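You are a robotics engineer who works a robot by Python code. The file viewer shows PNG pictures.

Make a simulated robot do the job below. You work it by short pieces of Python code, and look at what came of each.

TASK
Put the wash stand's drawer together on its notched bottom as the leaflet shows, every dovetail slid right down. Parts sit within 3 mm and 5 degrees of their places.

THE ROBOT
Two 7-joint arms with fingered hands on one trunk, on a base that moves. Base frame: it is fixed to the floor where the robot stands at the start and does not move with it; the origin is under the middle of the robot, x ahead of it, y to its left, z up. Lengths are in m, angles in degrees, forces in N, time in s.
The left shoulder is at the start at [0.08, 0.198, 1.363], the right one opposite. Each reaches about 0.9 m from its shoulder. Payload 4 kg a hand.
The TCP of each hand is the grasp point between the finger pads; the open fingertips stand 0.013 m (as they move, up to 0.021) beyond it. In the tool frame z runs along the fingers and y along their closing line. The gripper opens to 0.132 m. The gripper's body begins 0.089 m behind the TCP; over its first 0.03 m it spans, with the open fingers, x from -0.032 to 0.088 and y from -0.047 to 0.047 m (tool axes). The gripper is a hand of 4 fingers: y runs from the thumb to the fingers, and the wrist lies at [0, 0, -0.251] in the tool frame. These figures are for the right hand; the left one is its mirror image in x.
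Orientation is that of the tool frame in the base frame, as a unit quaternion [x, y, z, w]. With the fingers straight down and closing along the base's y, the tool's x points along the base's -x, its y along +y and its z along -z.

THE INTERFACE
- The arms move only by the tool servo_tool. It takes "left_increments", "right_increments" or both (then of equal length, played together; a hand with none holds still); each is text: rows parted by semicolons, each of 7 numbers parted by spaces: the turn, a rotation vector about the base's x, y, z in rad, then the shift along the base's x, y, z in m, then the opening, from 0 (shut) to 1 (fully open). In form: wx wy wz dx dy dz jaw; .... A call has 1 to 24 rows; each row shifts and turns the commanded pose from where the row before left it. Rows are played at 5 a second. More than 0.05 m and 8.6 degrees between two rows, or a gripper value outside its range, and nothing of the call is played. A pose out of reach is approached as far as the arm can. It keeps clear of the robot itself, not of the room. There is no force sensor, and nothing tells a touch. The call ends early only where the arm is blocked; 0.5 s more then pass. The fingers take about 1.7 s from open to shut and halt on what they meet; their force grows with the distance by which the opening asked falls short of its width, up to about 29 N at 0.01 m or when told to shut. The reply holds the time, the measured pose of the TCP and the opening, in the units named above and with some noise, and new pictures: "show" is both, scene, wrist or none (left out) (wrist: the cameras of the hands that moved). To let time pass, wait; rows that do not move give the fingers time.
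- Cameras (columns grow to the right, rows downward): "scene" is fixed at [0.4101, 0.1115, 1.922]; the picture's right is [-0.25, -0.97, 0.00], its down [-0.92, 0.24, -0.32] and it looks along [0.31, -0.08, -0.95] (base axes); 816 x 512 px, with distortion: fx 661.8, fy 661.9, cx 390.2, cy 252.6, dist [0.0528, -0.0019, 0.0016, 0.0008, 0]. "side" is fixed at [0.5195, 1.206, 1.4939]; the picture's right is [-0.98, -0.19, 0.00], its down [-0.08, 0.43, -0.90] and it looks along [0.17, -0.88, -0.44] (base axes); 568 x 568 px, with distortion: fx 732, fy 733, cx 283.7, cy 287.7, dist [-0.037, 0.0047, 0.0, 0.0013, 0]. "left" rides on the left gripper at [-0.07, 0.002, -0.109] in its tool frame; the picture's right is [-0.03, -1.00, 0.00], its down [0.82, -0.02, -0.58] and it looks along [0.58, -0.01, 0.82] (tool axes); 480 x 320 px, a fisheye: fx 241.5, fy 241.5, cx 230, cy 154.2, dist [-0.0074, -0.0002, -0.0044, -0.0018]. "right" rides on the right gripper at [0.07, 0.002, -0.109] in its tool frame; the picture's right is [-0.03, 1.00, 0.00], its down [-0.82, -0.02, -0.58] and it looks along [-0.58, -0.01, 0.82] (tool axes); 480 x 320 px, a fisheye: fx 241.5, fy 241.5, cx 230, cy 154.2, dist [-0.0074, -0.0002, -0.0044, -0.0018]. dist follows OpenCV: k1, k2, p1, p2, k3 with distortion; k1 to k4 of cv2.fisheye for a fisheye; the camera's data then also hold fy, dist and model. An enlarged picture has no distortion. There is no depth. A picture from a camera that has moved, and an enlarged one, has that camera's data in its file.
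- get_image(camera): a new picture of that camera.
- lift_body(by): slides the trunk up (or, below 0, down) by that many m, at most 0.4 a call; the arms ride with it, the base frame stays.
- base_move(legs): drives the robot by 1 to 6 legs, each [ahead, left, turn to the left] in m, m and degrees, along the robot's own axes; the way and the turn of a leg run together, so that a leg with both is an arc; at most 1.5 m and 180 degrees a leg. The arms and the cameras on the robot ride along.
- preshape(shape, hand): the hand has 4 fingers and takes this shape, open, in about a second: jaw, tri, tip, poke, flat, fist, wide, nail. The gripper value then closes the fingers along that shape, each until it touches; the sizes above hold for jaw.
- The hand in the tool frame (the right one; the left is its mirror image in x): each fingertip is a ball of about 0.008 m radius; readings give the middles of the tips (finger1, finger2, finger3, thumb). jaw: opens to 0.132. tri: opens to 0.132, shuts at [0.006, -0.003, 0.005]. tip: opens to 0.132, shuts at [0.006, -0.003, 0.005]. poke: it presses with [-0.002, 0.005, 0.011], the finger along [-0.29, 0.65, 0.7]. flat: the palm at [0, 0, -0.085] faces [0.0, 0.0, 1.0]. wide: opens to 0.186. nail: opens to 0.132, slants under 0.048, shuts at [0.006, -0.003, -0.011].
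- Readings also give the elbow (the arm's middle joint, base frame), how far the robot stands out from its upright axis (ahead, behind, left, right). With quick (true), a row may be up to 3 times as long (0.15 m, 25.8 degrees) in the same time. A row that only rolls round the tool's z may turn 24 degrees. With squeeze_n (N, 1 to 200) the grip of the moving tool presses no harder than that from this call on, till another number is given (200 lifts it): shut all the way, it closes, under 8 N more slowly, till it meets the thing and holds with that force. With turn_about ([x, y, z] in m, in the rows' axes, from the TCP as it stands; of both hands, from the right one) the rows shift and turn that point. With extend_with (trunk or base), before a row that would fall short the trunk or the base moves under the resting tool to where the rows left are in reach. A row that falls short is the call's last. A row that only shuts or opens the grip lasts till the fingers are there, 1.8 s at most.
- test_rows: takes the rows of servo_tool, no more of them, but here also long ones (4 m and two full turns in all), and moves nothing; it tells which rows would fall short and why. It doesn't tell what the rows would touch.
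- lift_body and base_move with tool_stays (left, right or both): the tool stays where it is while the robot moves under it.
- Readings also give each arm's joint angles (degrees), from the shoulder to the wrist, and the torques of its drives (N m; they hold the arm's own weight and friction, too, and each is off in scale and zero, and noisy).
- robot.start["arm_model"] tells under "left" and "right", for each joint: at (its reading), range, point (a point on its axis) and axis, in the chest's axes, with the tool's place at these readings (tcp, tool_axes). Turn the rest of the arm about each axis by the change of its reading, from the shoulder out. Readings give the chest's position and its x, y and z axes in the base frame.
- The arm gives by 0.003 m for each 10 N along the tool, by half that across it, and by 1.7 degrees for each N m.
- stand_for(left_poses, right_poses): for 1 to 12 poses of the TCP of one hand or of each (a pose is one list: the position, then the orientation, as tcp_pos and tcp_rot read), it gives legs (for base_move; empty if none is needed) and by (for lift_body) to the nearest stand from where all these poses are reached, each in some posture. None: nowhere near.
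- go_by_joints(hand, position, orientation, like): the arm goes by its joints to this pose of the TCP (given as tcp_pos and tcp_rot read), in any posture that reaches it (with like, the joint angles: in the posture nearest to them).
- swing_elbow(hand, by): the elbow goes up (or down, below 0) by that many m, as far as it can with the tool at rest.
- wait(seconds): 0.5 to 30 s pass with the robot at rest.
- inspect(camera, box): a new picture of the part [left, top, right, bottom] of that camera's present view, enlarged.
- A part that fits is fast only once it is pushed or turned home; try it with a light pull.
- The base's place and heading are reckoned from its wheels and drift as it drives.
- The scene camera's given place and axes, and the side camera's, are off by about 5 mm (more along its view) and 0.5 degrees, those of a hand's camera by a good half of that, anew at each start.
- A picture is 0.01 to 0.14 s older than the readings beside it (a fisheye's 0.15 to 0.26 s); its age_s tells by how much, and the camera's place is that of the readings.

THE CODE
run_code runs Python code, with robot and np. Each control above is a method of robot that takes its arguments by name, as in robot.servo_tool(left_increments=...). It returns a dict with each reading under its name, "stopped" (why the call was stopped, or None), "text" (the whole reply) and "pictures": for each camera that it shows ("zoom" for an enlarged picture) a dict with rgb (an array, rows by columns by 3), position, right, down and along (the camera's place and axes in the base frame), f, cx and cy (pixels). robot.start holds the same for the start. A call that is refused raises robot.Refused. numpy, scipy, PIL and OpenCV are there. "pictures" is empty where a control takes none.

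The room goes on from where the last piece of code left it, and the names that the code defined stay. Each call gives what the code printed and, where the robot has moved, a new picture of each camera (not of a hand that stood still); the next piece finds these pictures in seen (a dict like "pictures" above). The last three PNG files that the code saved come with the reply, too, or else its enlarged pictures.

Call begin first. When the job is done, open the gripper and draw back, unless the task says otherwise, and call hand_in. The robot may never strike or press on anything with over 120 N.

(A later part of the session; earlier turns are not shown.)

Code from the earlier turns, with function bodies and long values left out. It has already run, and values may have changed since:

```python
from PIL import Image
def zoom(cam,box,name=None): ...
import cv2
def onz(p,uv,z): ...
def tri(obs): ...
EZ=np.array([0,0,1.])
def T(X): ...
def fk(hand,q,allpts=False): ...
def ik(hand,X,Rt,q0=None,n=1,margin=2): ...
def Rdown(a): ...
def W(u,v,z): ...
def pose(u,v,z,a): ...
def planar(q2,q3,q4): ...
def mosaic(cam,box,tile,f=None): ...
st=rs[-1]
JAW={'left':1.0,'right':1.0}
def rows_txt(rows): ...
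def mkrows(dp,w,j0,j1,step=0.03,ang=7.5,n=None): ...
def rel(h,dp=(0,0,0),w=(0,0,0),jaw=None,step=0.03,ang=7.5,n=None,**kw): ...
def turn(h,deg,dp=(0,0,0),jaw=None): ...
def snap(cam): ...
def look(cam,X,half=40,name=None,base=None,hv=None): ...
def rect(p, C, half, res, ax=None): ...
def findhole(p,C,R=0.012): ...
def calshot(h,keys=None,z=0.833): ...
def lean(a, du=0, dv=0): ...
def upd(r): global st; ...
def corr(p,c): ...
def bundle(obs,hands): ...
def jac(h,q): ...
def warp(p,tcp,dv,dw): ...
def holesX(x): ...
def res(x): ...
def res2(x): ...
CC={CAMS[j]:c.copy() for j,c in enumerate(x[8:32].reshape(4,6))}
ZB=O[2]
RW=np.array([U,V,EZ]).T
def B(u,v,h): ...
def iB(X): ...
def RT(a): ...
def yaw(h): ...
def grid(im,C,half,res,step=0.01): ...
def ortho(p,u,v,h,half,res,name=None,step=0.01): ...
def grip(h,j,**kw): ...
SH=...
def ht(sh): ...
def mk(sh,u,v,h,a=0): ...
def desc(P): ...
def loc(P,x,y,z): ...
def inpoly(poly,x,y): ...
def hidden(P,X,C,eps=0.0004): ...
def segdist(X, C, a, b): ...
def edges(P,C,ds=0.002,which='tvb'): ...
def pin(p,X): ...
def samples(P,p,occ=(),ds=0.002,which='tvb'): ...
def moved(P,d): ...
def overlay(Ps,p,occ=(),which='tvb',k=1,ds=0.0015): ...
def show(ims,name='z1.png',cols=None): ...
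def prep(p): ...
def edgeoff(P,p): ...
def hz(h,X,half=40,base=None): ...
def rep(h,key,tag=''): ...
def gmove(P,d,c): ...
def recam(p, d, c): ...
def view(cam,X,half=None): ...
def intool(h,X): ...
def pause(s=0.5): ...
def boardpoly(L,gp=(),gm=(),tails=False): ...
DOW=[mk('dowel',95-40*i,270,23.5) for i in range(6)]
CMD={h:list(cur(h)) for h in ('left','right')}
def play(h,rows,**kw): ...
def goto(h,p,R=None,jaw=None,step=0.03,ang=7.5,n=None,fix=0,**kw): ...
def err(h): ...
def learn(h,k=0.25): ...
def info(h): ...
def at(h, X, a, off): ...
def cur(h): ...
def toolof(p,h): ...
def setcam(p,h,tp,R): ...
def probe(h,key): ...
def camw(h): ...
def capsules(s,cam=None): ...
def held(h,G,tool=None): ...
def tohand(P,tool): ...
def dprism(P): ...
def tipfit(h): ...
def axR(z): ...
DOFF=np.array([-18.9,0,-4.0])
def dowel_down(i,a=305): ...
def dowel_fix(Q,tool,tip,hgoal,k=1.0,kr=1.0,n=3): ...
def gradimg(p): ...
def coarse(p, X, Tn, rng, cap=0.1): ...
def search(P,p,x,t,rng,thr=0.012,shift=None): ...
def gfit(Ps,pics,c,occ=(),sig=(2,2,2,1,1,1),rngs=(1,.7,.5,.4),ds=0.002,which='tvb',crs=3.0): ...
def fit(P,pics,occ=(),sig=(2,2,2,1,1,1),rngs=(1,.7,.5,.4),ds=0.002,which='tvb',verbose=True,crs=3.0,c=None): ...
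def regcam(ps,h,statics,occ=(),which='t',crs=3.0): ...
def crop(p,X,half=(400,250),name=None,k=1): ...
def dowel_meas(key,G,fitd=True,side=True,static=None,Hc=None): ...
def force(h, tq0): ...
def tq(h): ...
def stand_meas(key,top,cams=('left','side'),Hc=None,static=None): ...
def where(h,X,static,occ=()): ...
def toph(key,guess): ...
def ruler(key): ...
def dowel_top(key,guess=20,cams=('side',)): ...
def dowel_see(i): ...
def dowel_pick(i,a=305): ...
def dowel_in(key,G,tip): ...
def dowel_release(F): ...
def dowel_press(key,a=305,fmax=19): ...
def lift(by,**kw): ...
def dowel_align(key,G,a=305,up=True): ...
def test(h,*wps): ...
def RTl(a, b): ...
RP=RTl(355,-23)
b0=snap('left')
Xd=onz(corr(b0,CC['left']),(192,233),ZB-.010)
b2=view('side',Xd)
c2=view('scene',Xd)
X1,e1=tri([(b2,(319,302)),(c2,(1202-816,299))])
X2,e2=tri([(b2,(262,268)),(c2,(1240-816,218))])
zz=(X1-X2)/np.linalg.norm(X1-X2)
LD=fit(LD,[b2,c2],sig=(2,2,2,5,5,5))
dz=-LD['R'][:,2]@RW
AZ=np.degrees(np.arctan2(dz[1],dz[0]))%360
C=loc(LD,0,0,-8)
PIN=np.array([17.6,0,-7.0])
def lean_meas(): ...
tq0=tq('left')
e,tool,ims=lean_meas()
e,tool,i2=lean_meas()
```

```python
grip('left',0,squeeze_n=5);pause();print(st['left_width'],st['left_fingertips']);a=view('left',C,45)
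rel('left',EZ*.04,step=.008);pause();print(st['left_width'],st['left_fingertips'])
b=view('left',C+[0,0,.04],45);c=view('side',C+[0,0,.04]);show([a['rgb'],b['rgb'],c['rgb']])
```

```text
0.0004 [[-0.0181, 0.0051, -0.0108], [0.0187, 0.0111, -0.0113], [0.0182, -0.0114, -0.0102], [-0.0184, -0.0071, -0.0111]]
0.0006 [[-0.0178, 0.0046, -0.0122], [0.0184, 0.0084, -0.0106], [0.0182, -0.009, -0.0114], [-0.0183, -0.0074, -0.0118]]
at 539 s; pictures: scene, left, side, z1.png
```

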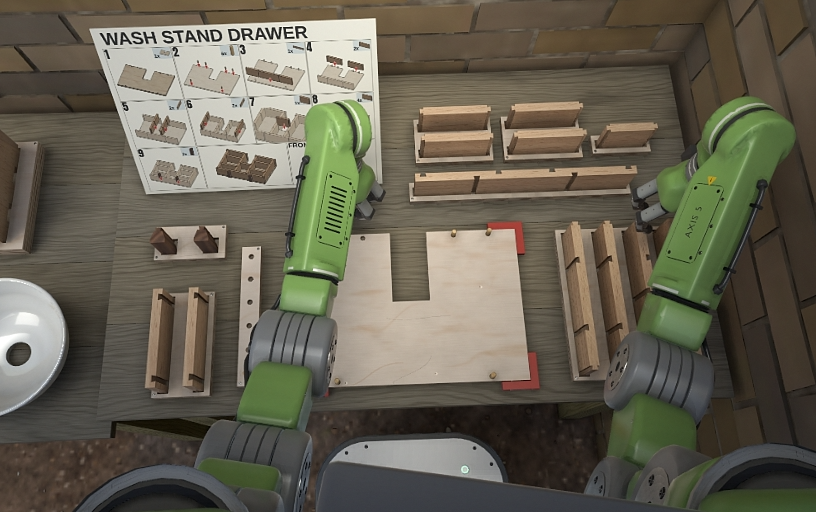

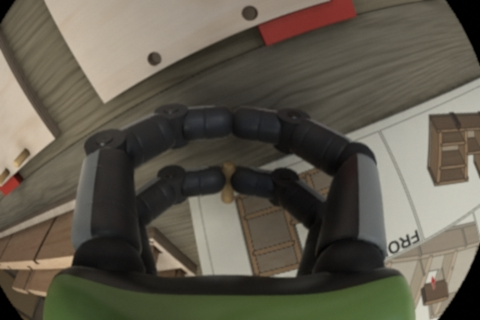

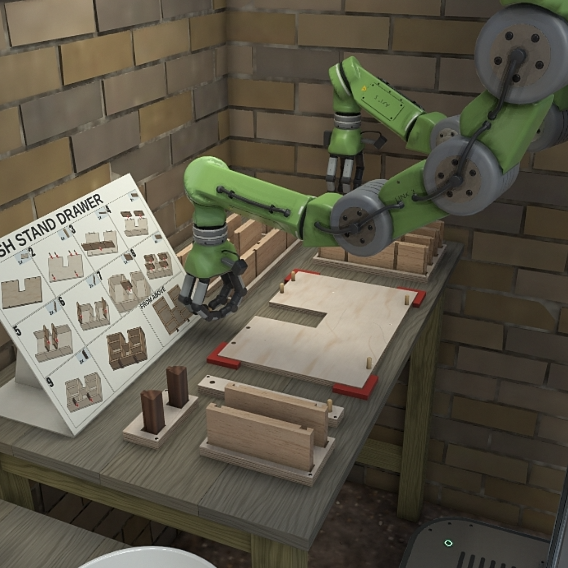

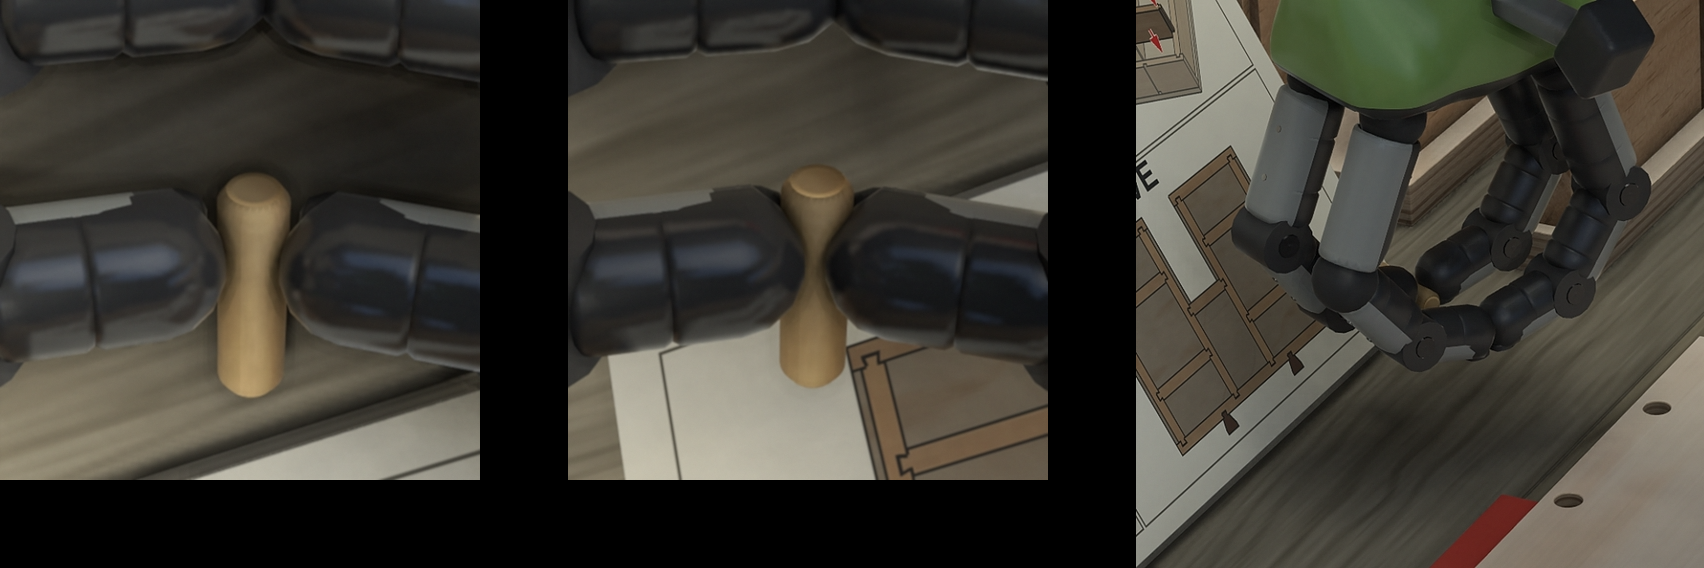

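```python
PIN=np.array([17.6,0,-8.0]);HR1=B(.095,.27,.004)
wps=[at('left',B(.10,.10,.08),RTl(AZ,0),PIN),at('left',B(.06,.1,.08),RTl(280,0),PIN),at('left',B(.06,.1,.08),RTl(235,-10),PIN),at('left',B(.07,.14,.08),RTl(235,-45),PIN),at('left',B(.07,.16,.08),RTl(235,-80),PIN),at('left',HR1+[0,0,.06],RTl(235,-80),PIN),at('left',HR1+[0,0,.016],RTl(235,-80),PIN)]
if test('left',*wps):
    for w_ in wps[:5]: goto('left',*w_,step=.02,ang=6)
    pause();info('left');print(st['left_fingertips'])
    X=B(.07,.16,.07);a=view('left',X,45);b=view('side',X);c=view('scene',X);show([a['rgb'],b['rgb'],c['rgb'][:,150:666]])
```

```text
test left [101. 279.  36.] every row is in reach
left uvh [ 77.1 170.1  94.4] yaw 233.30 lean 32.19 46.30 err [ 0.8  1.1 -1.6] [0.   0.4  0.13] w 0.0005 q [-41.1, -17.7, 41.6, 54.7, 63.0, 115.2, -26.0] chest 1.366
[[-0.0178, 0.0046, -0.0122], [0.0184, 0.0084, -0.0106], [0.0182, -0.009, -0.0114], [-0.0183, -0.0074, -0.0118]]
at 551 s; pictures: scene, left, side, z1.png
```

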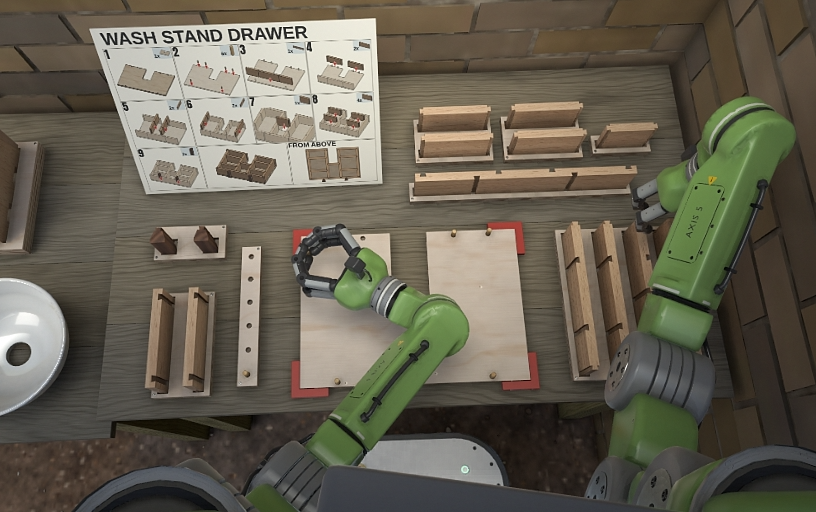

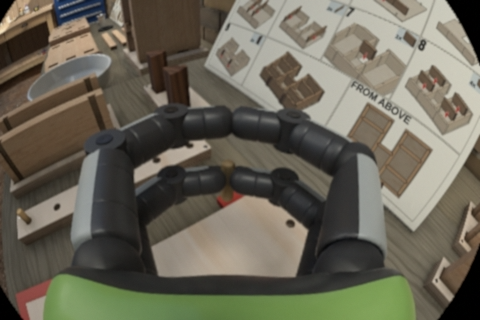

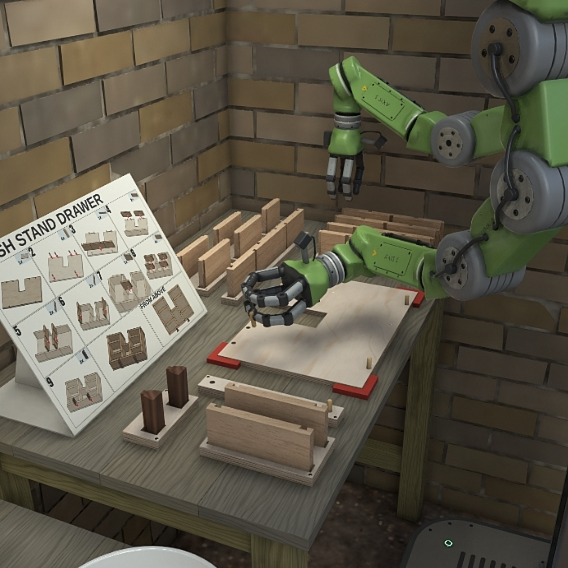

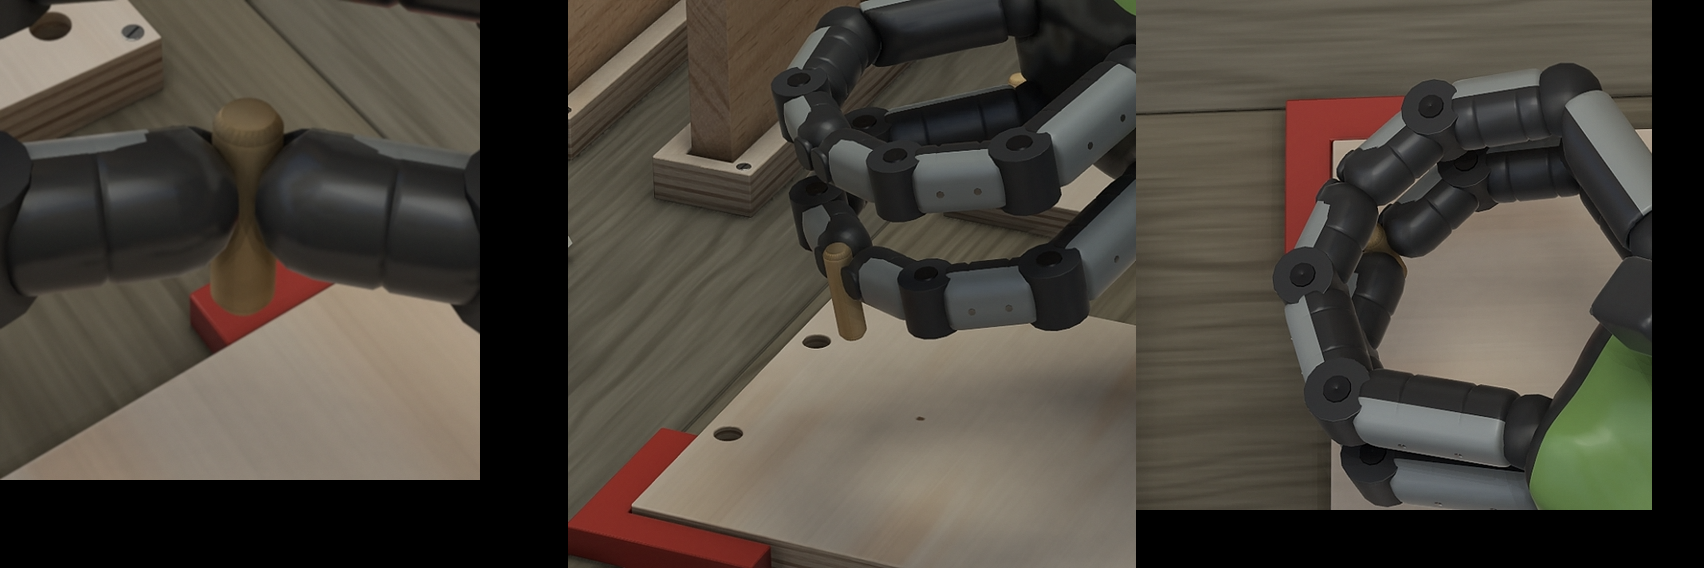

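```python
_edges0=edges
def edges(P,C,ds=0.002,which='tvb'):
    x,t=_edges0(P,C,ds,which)
    if P['sh']=='drack':
        an=np.linspace(0,2*np.pi,24,endpoint=False)
        for i in range(6):
            x=np.vstack([x,np.c_[.1-.04*i+RHR*np.cos(an),RHR*np.sin(an),0*an]]);t=np.vstack([t,np.c_[-np.sin(an),np.cos(an),0*an]])
    return x,t
RHR=.0046;SH['drack']=np.array([(-.116,-.016),(.116,-.016),(.116,.016),(-.116,.016)])
DRK=dict(sh='drack',t=B(-.005,.270,.004),R=RW,which='t',H=.016)
c2=view('scene',HR1);f=findhole(c2,HR1);print(iB(f[0])*1000,f[1:]);RHR=f[1]/1000
Q=fit(DRK,[c2,view('side',HR1)],which='t',sig=(2,2,2,.01,.01,.01));
GD=dict(sh='dowel',t=np.array([.0105,0,-.007]),R=np.array([[0,0,-1.],[0,1,0],[1,0,0]]))
goto('left',*at('left',HR1+[0,0,.06],RTl(235,-80),PIN),step=.02);goto('left',*at('left',HR1+[0,0,.036],RTl(235,-81),PIN),step=.006);pause()
Q,tool,tip,ims=dowel_meas('r1',GD,static=[DRK],Hc=HR1);GD=tohand(Q,tool)
Q,tool,tip,i2=dowel_meas('r1',GD,static=[DRK],Hc=HR1);GD=tohand(Q,tool)
d_=zoom('side',[200,270,440,430])
show(i2+[overlay([DRK],crop(c2,HR1,(130,130),k=1.5),which='t'),d_['rgb']])
```

```text
[ 95.1613 270.0088   4.    ] (np.float64(4.561424819638112), np.float64(0.015886155555766193))
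drack top uvh [ -4.93 269.99   4.09] yaw -0.00 zlean(u,v) -0.00 -0.00 | sd [0.06 0.03 0.04] [0.01 0.01 0.01] | in ['138/151', '97/173']
r1 tip-hole [-2.49 -1.06 12.67] zlean [4.2 8.3] inl ['49/56'] ['9/45', '23/58'] true-cmd [-0.2  1.2 -1.4] intool [ 9.8  1.2 -7.5]
r1 tip-hole [-2.52 -0.87 12.91] zlean [3.4 8.7] inl ['51/58'] ['9/46', '24/57'] true-cmd [-0.2  1.2 -1.4] intool [ 9.5  1.8 -7.5]
at 554 s; pictures: scene, left, side
```

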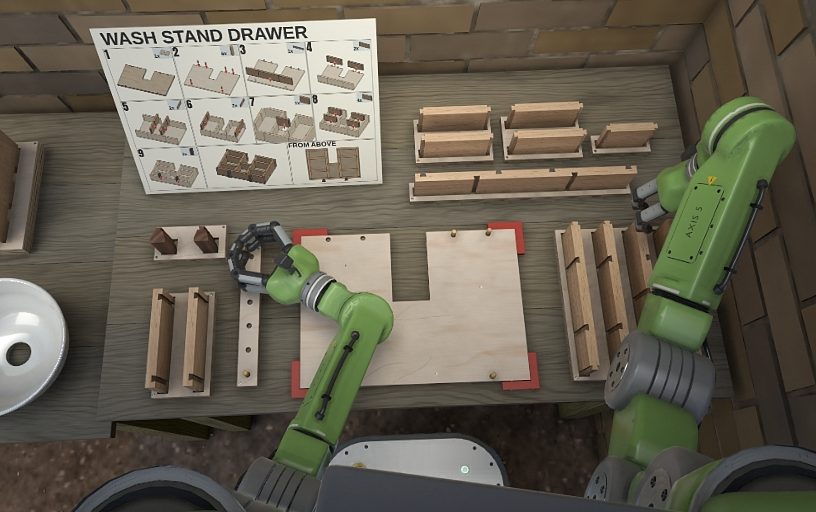

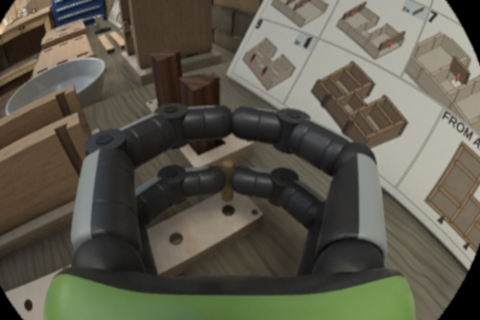

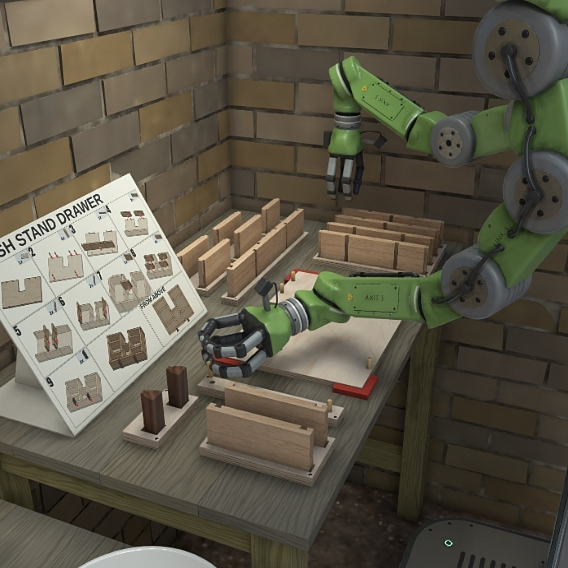

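```python
def show(ims,name='z1.png',cols=None):
    H=max(i.shape[0] for i in ims);Wd=max(i.shape[1] for i in ims);cols=cols or len(ims)
    ims=[np.pad(i,((0,H-i.shape[0]),(0,Wd-i.shape[1]),(0,0))) for i in ims]
    while len(ims)%cols: ims.append(np.zeros_like(ims[0]))
    im=np.vstack([np.hstack(ims[i:i+cols]) for i in range(0,len(ims),cols)]);k=min(1,1900/max(im.shape[:2]))
    if k<1: im=cv2.resize(im,None,fx=k,fy=k,interpolation=cv2.INTER_AREA)
    Image.fromarray(im).save(name)
p=view('left',HR1+[0,0,.02],45);(p,),d,inl=regcam([p],'left',[DRK]);q=view('side',HR1+[0,0,.02]);tool=toolof(p,'left')
Q=fit(held('left',GD,tool),[p,q],sig=(3,3,3,6,6,.01),crs=4,rngs=(1.5,1,.7,.4));Q=fit(Q,[p,q],sig=(3,3,3,6,6,.01),crs=2,rngs=(1.5,1,.7,.4))
print((loc(Q,0,0,-30)-HR1)@RW*1000)
show(i2+[overlay([Q,DRK],p,which='t'),overlay([Q,DRK],crop(q,HR1+[0,0,.02],(110,110),k=2.2),which='t')])
```

```text
dowel top uvh [ 96.4  276.5   45.61] yaw 54.71 zlean(u,v) 3.41 8.93 | sd [0.13 0.16 0.09] [0.44 0.38 0.01] | in ['21/42', '73/78']
dowel top uvh [ 96.43 276.44  45.59] yaw 54.72 zlean(u,v) 3.44 8.86 | sd [0.13 0.17 0.09] [0.44 0.38 0.01] | in ['22/42', '74/78']
[-0.3683  1.8012 12.0031]
at 554 s; pictures: z1.png
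```

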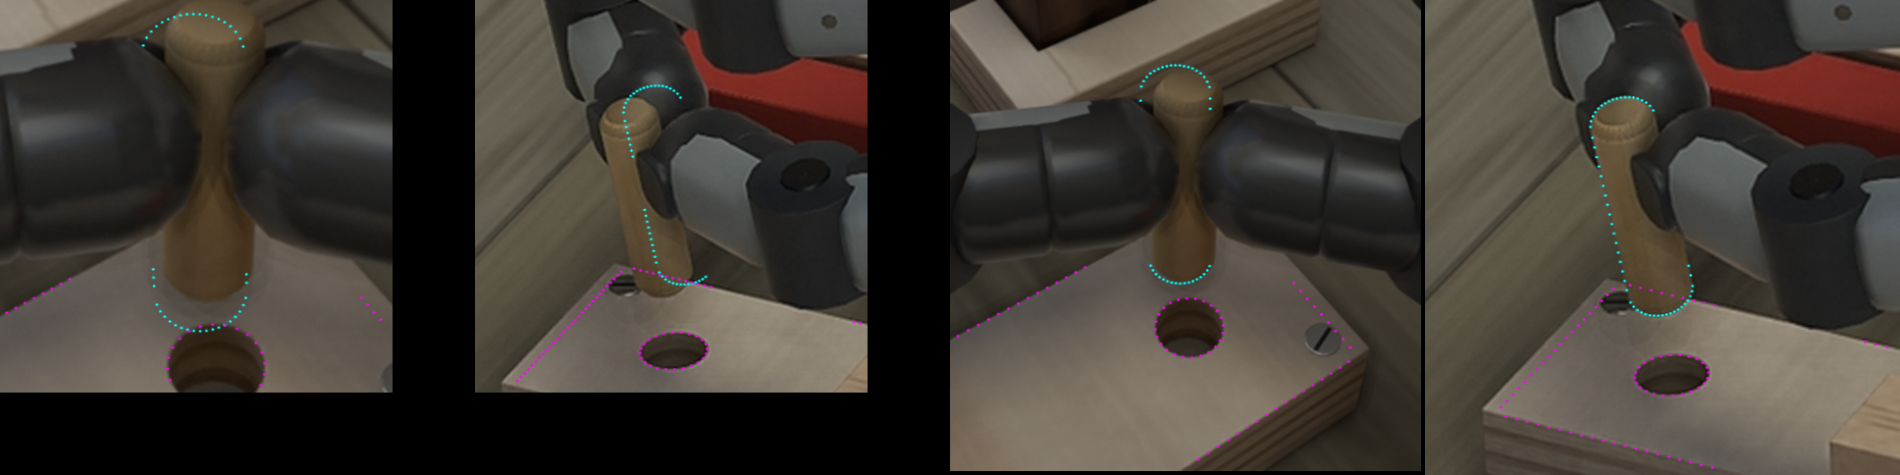

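```python
G=tohand(Q,tool);print(G['t']*1000,G['R'][:,2])
X1,e1=tri([(p,(240,88)),(crop(q,HR1+[0,0,.02],(110,110),k=2.2),((1623-1425)/.9814,112/.9814))]);X2,e2=tri([(p,(238,268)),(crop(q,HR1+[0,0,.02],(110,110),k=2.2),((1661-1425)/.9814,304/.9814))])
print((X1-tool[0])@tool[1]*1000,(X2-tool[0])@tool[1]*1000,e1,e2)
zz=(X1-X2)/np.linalg.norm(X1-X2);P=dict(sh='dowel',t=(X1+X2)/2+zz*.015,R=axR(zz))
Q=fit(P,[p,q],sig=(1,1,1,3,3,3),crs=0,rngs=(1,.7,.5,.4));GD=tohand(Q,tool);print((loc(Q,0,0,-30)-HR1)@RW*1000,GD['t']*1000,GD['R'][:,2])
show([overlay([Q,DRK],p,which='t'),overlay([Q,DRK],crop(q,HR1+[0,0,.02],(110,110),k=2.2),which='t')])
```

```text
[ 9.8805  1.602  -3.904 ] [-0.999   0.0439  0.0014]
[10.7822  0.4703 -4.4541] [40.0351  0.0746 -3.4935] [0.0003 0.0003] [0.0003 0.0003]
dowel top uvh [ 96.76 275.89  45.27] yaw -0.02 zlean(u,v) 3.75 8.45 | sd [0.13 0.16 0.11] [0.48 0.53 2.97] | in ['17/42', '72/78']
[-0.2027  1.4713 11.6668] [10.2288  1.0175 -4.1119] [-0.9994  0.0353 -0.0015]
at 554 s; pictures: z1.png
```

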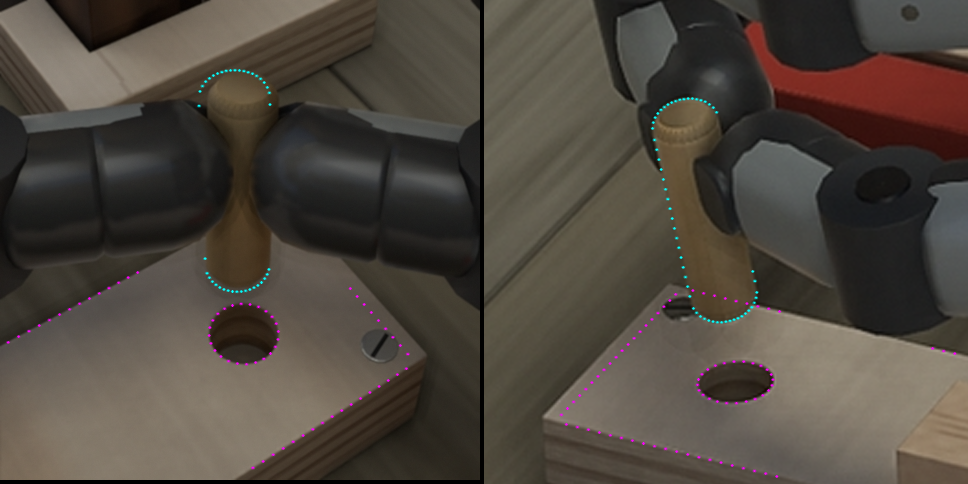

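```python
GD['t'][1]=.0003;GD['R']=np.array([[0,0,-1.],[0,1,0],[1,0,0]]);GD['t'][0]=.0104
Q=held('left',GD,tool);tip=(loc(Q,0,0,-30)-HR1)@RW*1000;print(tip)
dowel_fix(Q,tool,tip,4,kr=.35,n=6);ims=[]
for k in range(3):
    Q,tool,tip,i1=dowel_meas('r1',GD,static=[DRK],Hc=HR1);ims+=i1
    if np.hypot(*tip[:2])<.6: break
    dowel_fix(Q,tool,tip,3.5,k=.8,kr=0,n=1)
if np.hypot(*tip[:2])<.8:
    tq0=tq('left');ax=-Q['R'][:,2]
    for dz in [tip[2]+1.5,2,2,1.5]:
        rel('left',(ax if dz<=2 else -EZ)*dz/1000,n=2);pause();F=force('left',tq0);print('F',np.round(F,1))
        if F[2]>2.5: break
    Q,tool,tip,i1=dowel_meas('r1',GD,static=[DRK],Hc=HR1);ims+=i1
show(ims[0::2]+ims[1::2],cols=len(ims)//2)
```

```text
[-0.5266  1.6065 11.4881]
r1 tip-hole [ 0.62 -0.6   4.47] zlean [2.3 5.3] inl ['32/36'] ['29/42', '68/80'] true-cmd [ 0.1  0.8 -2.1] intool [ 9.3  0.7 -4.3]
r1 tip-hole [-0.43 -0.32  2.3 ] zlean [3.1 4. ] inl ['29/31'] ['25/42', '60/82'] true-cmd [-0.6  0.2 -2.2] intool [10.3  0.  -4.1]
F [-0.3  0.   0.4]
F [-0.4 -0.7  1. ]
F [-0.4 -0.5  0.7]
F [0.1 0.1 0.3]
r1 tip-hole [-0.91 -0.38 -6.35] zlean [3.4 5.4] inl ['23/23'] ['17/21', '44/52'] true-cmd [-1.   1.  -1.4] intool [10.6 -0.2 -3.7]
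at 562 s; pictures: scene, left, side, z1.png
```

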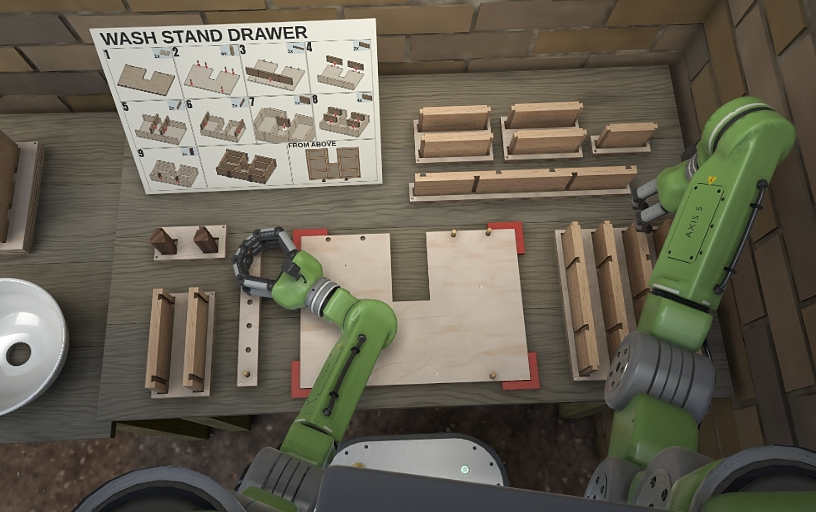

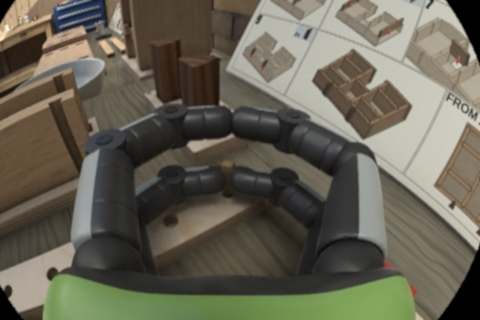

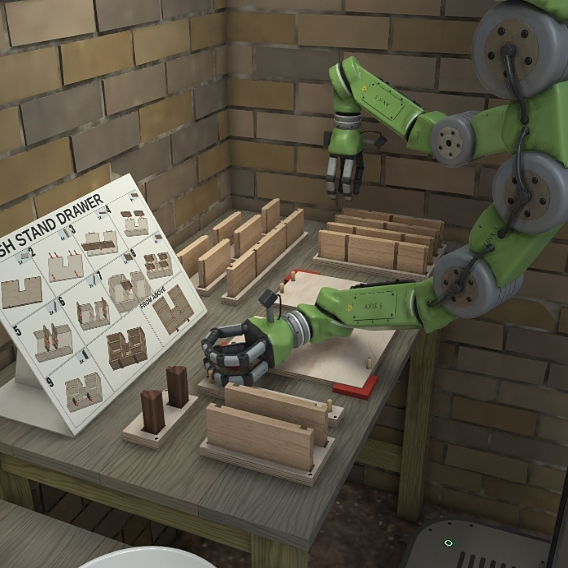

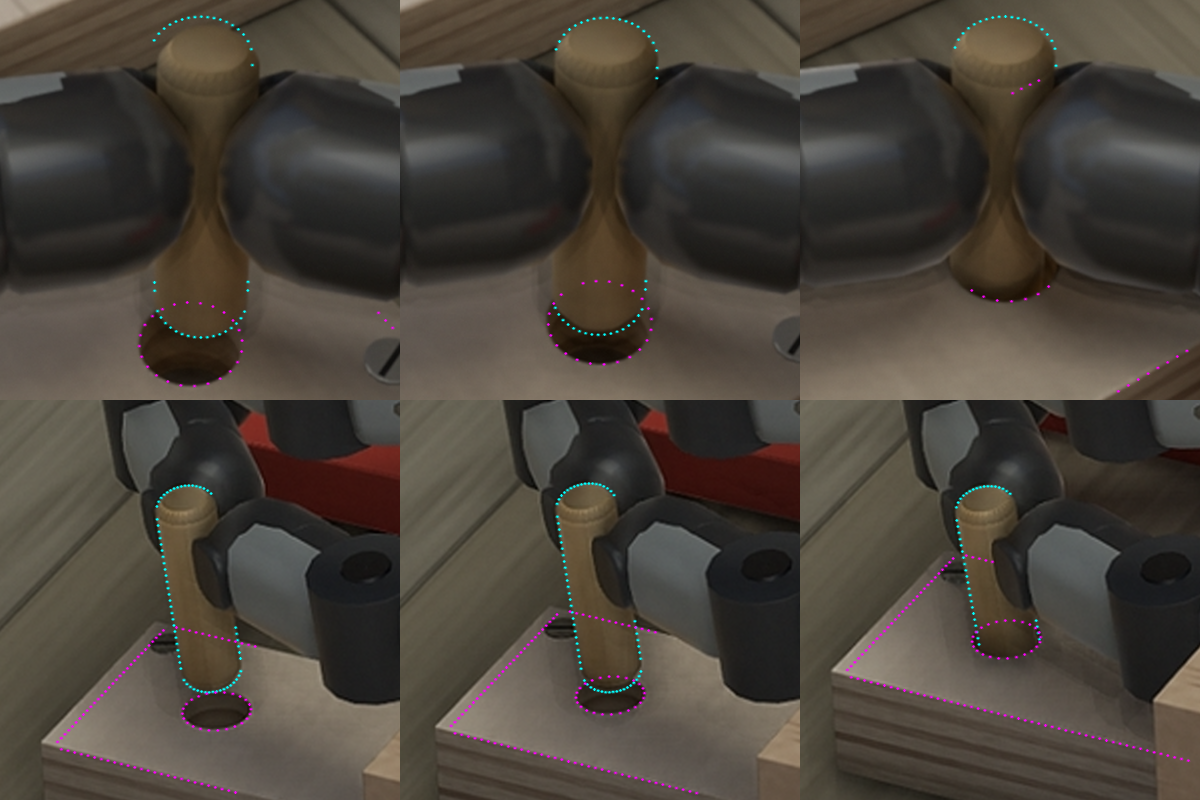

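```python
rel('left',jaw=.16,n=5);grip('left',.16);pause()
rel('left',EZ*.04-CMD['left'][1][:,2]*.005,step=.008)
goto('left',*at('left',B(.07,.16,.09),RTl(235,-80),PIN),step=.02)
for w_ in [wps[3],wps[2],wps[1]]: goto('left',*w_,step=.02,ang=7)
upd(robot.preshape(shape='tip',hand='left'));JAW['left']=1;grip('left',.2)
goto('left',B(.03,.08,.08),RT(305));pause();info('left')
pics=[view('side',HR1+[0,0,.01]),view('scene',HR1+[0,0,.01])]
Q=fit(DOW[0],pics,occ=[DRK],sig=(.7,.7,1,5,5,.01),c=HR1,crs=2);DOW[0]=Q
show([overlay([Q],crop(x,HR1+[0,0,.01],(90,90),k=2.2),[DRK]) for x in pics])
```

```text
left uvh [30.1 81.5 78.5] yaw 304.73 lean 0.11 -0.04 err [ 0.1  1.5 -1.5] [-0.04 -0.11 -0.27] w 0.0258 q [-17.6, -17.5, 50.9, 78.0, 122.5, 144.5, -5.2] chest 1.3662
dowel top uvh [ 95.17 269.76  23.37] yaw -0.00 zlean(u,v) 0.30 0.87 | sd [0.1  0.11 0.11] [0.54 0.53 0.01] | in ['58/69', '58/65']
at 578 s; pictures: scene, left, side, z1.png
```

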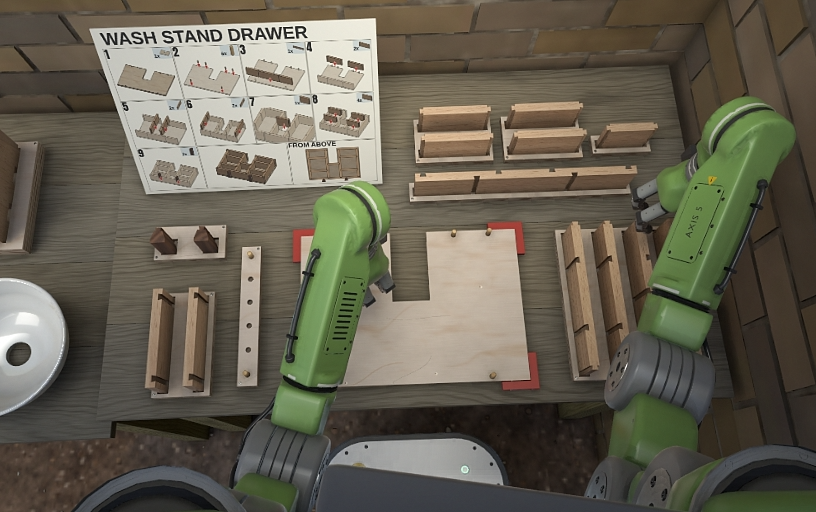

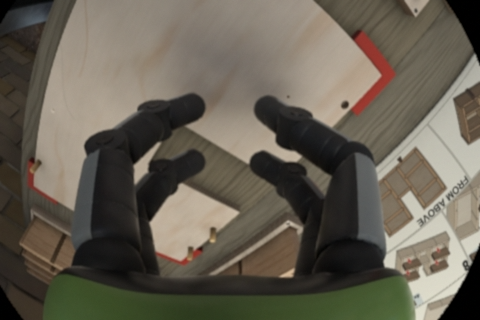

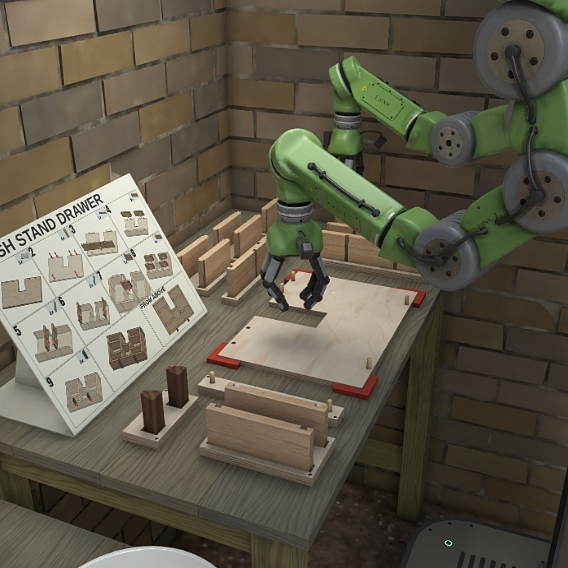

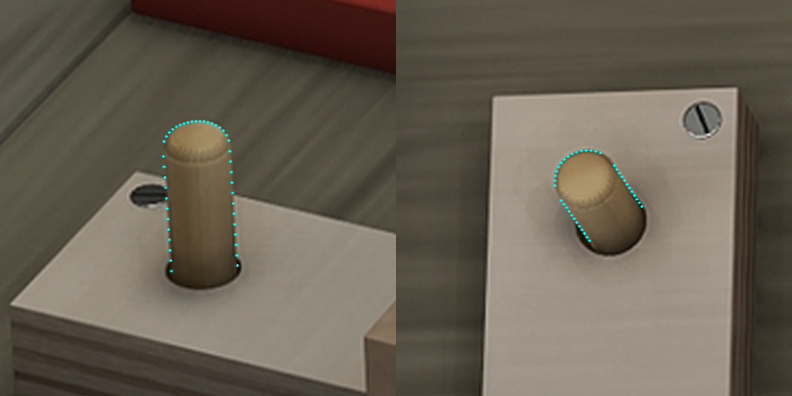

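```python
lift(.05)
GD=dowel_pick(0);GD,tip,ims=dowel_align('h1',GD,305)
if np.hypot(*tip[:2])<.8: GD,tip,F,i2=dowel_in('h1',GD,tip);ims+=i2[-4:]
show([cv2.resize(i,(280,280)) for i in ims[0::2]+ims[1::2]],cols=len(ims)//2)
```

```text
trunk 1.4164
left uvh [106.7 252.9  19.1] yaw 305.14 lean 0.00 0.00 err [ 0.6 -1.2 -0.2] [0.   0.   0.12] w 0.0258 q [8.3, 2.4, 30.0, 59.9, 143.2, 112.8, -10.1] chest 1.4162
dowel top in tool [-19.65   1.4   -4.83] ['56/67']
dowel top in tool [-19.21   0.41  -4.34] ['48/66']
tips [-0.019, 0.0108, 0.0058] [-0.0187, -0.0073, 0.0039]
left uvh [136.2 123.3  36.8] yaw 305.14 lean 0.00 0.00 err [ 1.2 -0.7  0.1] [0.   0.   0.14] w 0.0009 q [-8.4, 9.2, 27.2, 57.5, 142.0, 115.0, 5.4] chest 1.4171
h1 tip-hole [ 1.92  0.63 12.8 ] zlean [-1.5  1.7] inl ['44/45'] ['28/32', '56/65'] true-cmd [1.  0.3 0.9] intool [-20.1   0.9  -5.3]
h1 tip-hole [ 1.87  0.65 12.89] zlean [-1.5  2.1] inl ['43/45'] ['21/32', '59/65'] true-cmd [1.  0.3 0.9] intool [-20.3   0.8  -5.4]
h1 tip-hole [-0.08  0.76  3.28] zlean [-0.8  1.4] inl ['38/38'] ['18/29', '46/62'] true-cmd [ 1.   1.2 -0.4] intool [-20.8   0.9  -5.4]
h1 tip-hole [0.09 0.18 3.07] zlean [0.2 0.3] inl ['39/40'] ['24/29', '43/61'] true-cmd [ 1.1  1.1 -1. ] intool [-20.    0.8  -5.1]
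h1 tip-hole [ 0.19 -0.78  0.26] zlean [0.2 1.1] inl ['33/34'] ['24/30', '49/63'] true-cmd [ 1.4  1.1 -0.2] intool [-19.7   1.2  -5.4]
F [0.  0.2 0.1]
h1 tip-hole [ 0.13 -0.67 -1.43] zlean [ 1.5 -1.2] inl ['36/39'] ['27/35', '31/48'] true-cmd [1.4 0.6 0.3] intool [-18.9   1.   -4.8]
F [-0.3  0.7  1.9]
h1 tip-hole [ 0.15 -0.7  -2.02] zlean [-0.2 -1.8] inl ['33/33'] ['24/30', '35/45'] true-cmd [0.6 0.7 2.5] intool [-18.5   1.3  -3.6]
F [-0.6  0.2  2.5]
h1 tip-hole [ 0.72 -1.43 -3.31] zlean [-1.3 -1.8] inl ['33/36'] ['14/20', '27/40'] true-cmd [ 1.  -0.   1.5] intool [-18.7   1.6  -4.8]
F [-1.   0.3  4.8]
h1 tip-hole [ 1.54 -1.08 -3.61] zlean [-2.1 -2.1] inl ['36/39'] ['11/20', '32/41'] true-cmd [1.3 0.3 2.8] intool [-18.5   1.6  -4.9]
F [-1.6  0.6  6.2]
h1 tip-hole [ 1.64 -1.35 -4.47] zlean [-1.9 -1.4] inl ['35/37'] ['9/21', '34/38'] true-cmd [1.4 0.2 2.6] intool [-18.7   1.4  -5.8]
F [-1.8  0.4  8.4]
at 605 s; pictures: scene, right, left, side, z1.png
```

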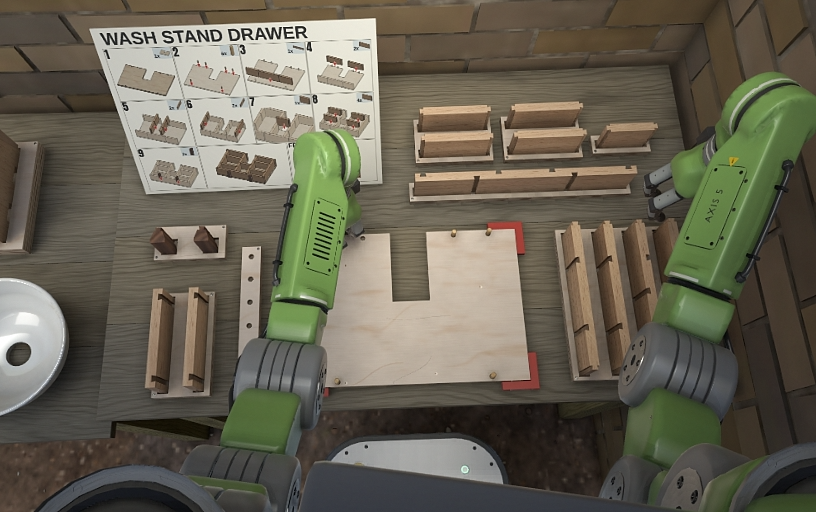

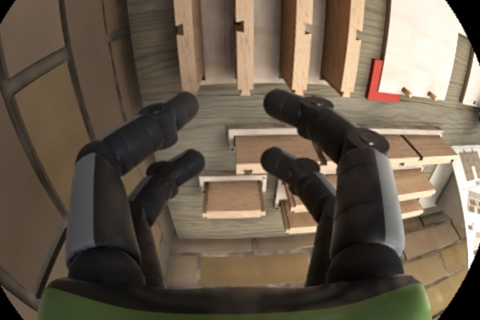

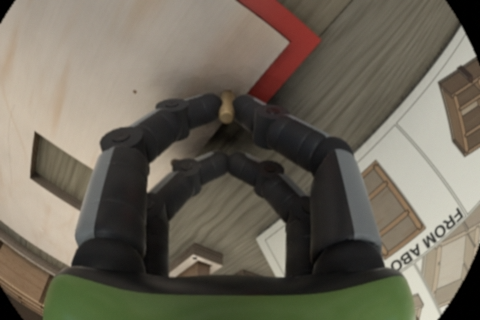

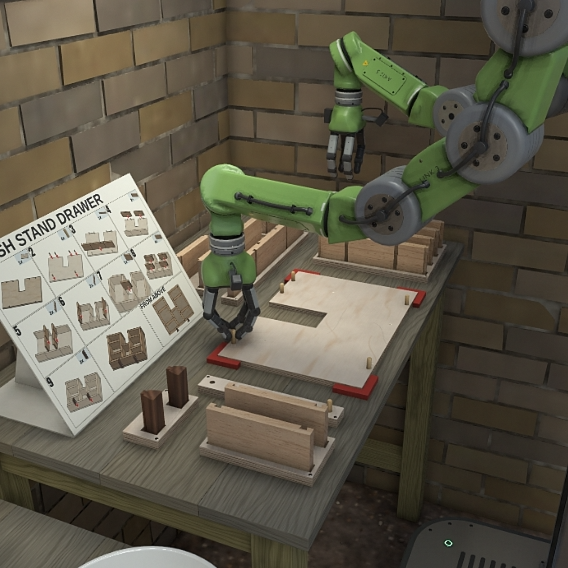

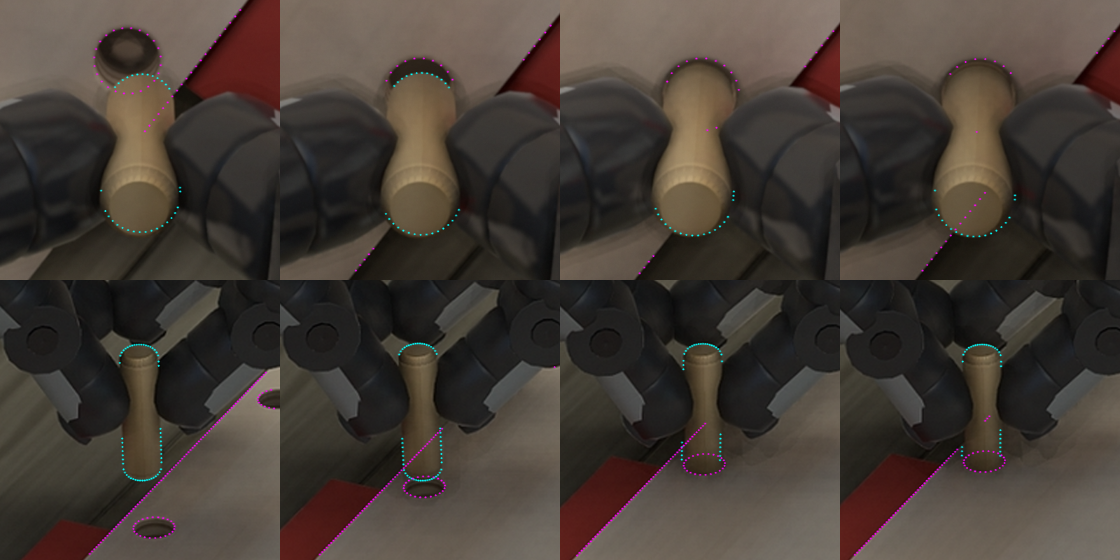

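```python
dowel_release(F);pause();Q,i0=dowel_top('h1',26);assert abs(iB(Q['t'])[2]-.0255)<.003
Q,ims=dowel_press('h1',305);show(i0+ims,'z1.png')
goto('left',B(.0,.2,.07),RT(305))
assert test('left',at('left',DOW[5]['t']+[0,0,.045],305,DOFF),at('left',DOW[5]['t'],305,DOFF),at('left',DOW[5]['t']+[0,0,.052],305,DOFF))
GD=dowel_pick(5);GD,tip,ims=dowel_align('h2',GD,305)
if np.hypot(*tip[:2])<.8: GD,tip,F,i2=dowel_in('h2',GD,tip);ims+=i2[-4:]
show([cv2.resize(i,(280,280)) for i in ims[0::2]+ims[1::2]],'z2.png',cols=len(ims)//2)
```

```text
h1 top [-0.15 -0.08 23.66] zlean [-0.2 -0.1] ['57/81']
top in tool [-18.4   1.9  18.1] ['44/48'] [-18.9    0.36  13.  ]
press [np.float64(4.4), np.float64(9.9), np.float64(14.5), np.float64(15.5), np.float64(21.4)] cmd h 27.4
h1 top [ 0.89  0.45 22.06] zlean [1.9 1. ] ['49/76']
test left [-94. 255.  72.] every row is in reach
left uvh [-93.2 256.4  20. ] yaw 305.14 lean -0.23 -0.28 err [0.9 1.6 0.4] [-0.24  0.2   0.12] w 0.0263 q [15.7, -37.7, 37.0, 95.8, 141.0, 117.1, -19.9] chest 1.4129
dowel top in tool [-18.68   1.58  -4.47] ['63/67']
dowel top in tool [-18.47  -0.24  -2.8 ] ['61/67']
dowel top in tool [-18.48  -0.18  -2.8 ] ['60/67']
dowel top in tool [-19.19   0.35  -2.79] ['62/67']
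tips [-0.0182, 0.008, 0.0066] [-0.0184, -0.0107, 0.0053]
left uvh [133.4  61.9  39.5] yaw 305.14 lean 0.15 0.07 err [ 1.  -0.4  1.3] [ 0.07 -0.15  0.14] w 0.0003 q [-15.9, 12.7, 23.7, 58.1, 141.4, 115.8, 12.4] chest 1.4119
h2 tip-hole [-0.6  -0.06 12.74] zlean [2.4 3.8] inl ['45/46'] ['18/37', '48/67'] true-cmd [0.3 0.4 0.7] intool [-20.2  -2.6  -3.8]
h2 tip-hole [-0.72 -0.06 12.87] zlean [2.6 4.2] inl ['45/46'] ['31/38', '52/67'] true-cmd [0.3 0.4 0.6] intool [-20.4  -2.7  -3.9]
h2 tip-hole [ 1.4  -0.76  5.43] zlean [-0.4  1.5] inl ['43/43'] ['23/39', '54/68'] true-cmd [ 1.1 -0.   2. ] intool [-20.3  -2.5  -3.5]
h2 tip-hole [-0.14  0.85  4.57] zlean [-0.4  0.1] inl ['40/43'] ['26/32', '61/68'] true-cmd [1.  0.3 1.3] intool [-20.6  -2.2  -4.8]
h2 tip-hole [-0.16  0.07  3.47] zlean [-0.5 -0. ] inl ['41/41'] ['36/37', '51/67'] true-cmd [0.7 0.3 1.8] intool [-20.2  -2.1  -3.8]
h2 tip-hole [ 0.06  0.   -1.  ] zlean [-2.4 -1. ] inl ['32/32'] ['36/41', '49/57'] true-cmd [-0.2  0.2  2. ] intool [-19.8  -1.8  -3.3]
F [0.4 0.1 1.3]
h2 tip-hole [ 0.73 -1.2  -2.25] zlean [-1.8  1.8] inl ['35/39'] ['23/29', '39/48'] true-cmd [ 0.5 -0.3  1.4] intool [-20.4  -2.6  -4.3]
F [-0.3  0.3  3.4]
h2 tip-hole [ 0.53 -0.84 -2.93] zlean [-0.9  1.6] inl ['37/40'] ['17/20', '36/44'] true-cmd [ 0.8 -0.2  2. ] intool [-20.5  -2.7  -4.5]
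F [-1.2  0.5  5.4]
h2 tip-hole [ 0.45 -0.72 -3.3 ] zlean [-0.4  1.1] inl ['37/40'] ['18/23', '39/45'] true-cmd [ 1.1 -0.5  2.1] intool [-20.7  -2.8  -5.7]
F [-1.9  0.6  7.1]
at 649 s; pictures: scene, left, side, z1.png, z2.png
```

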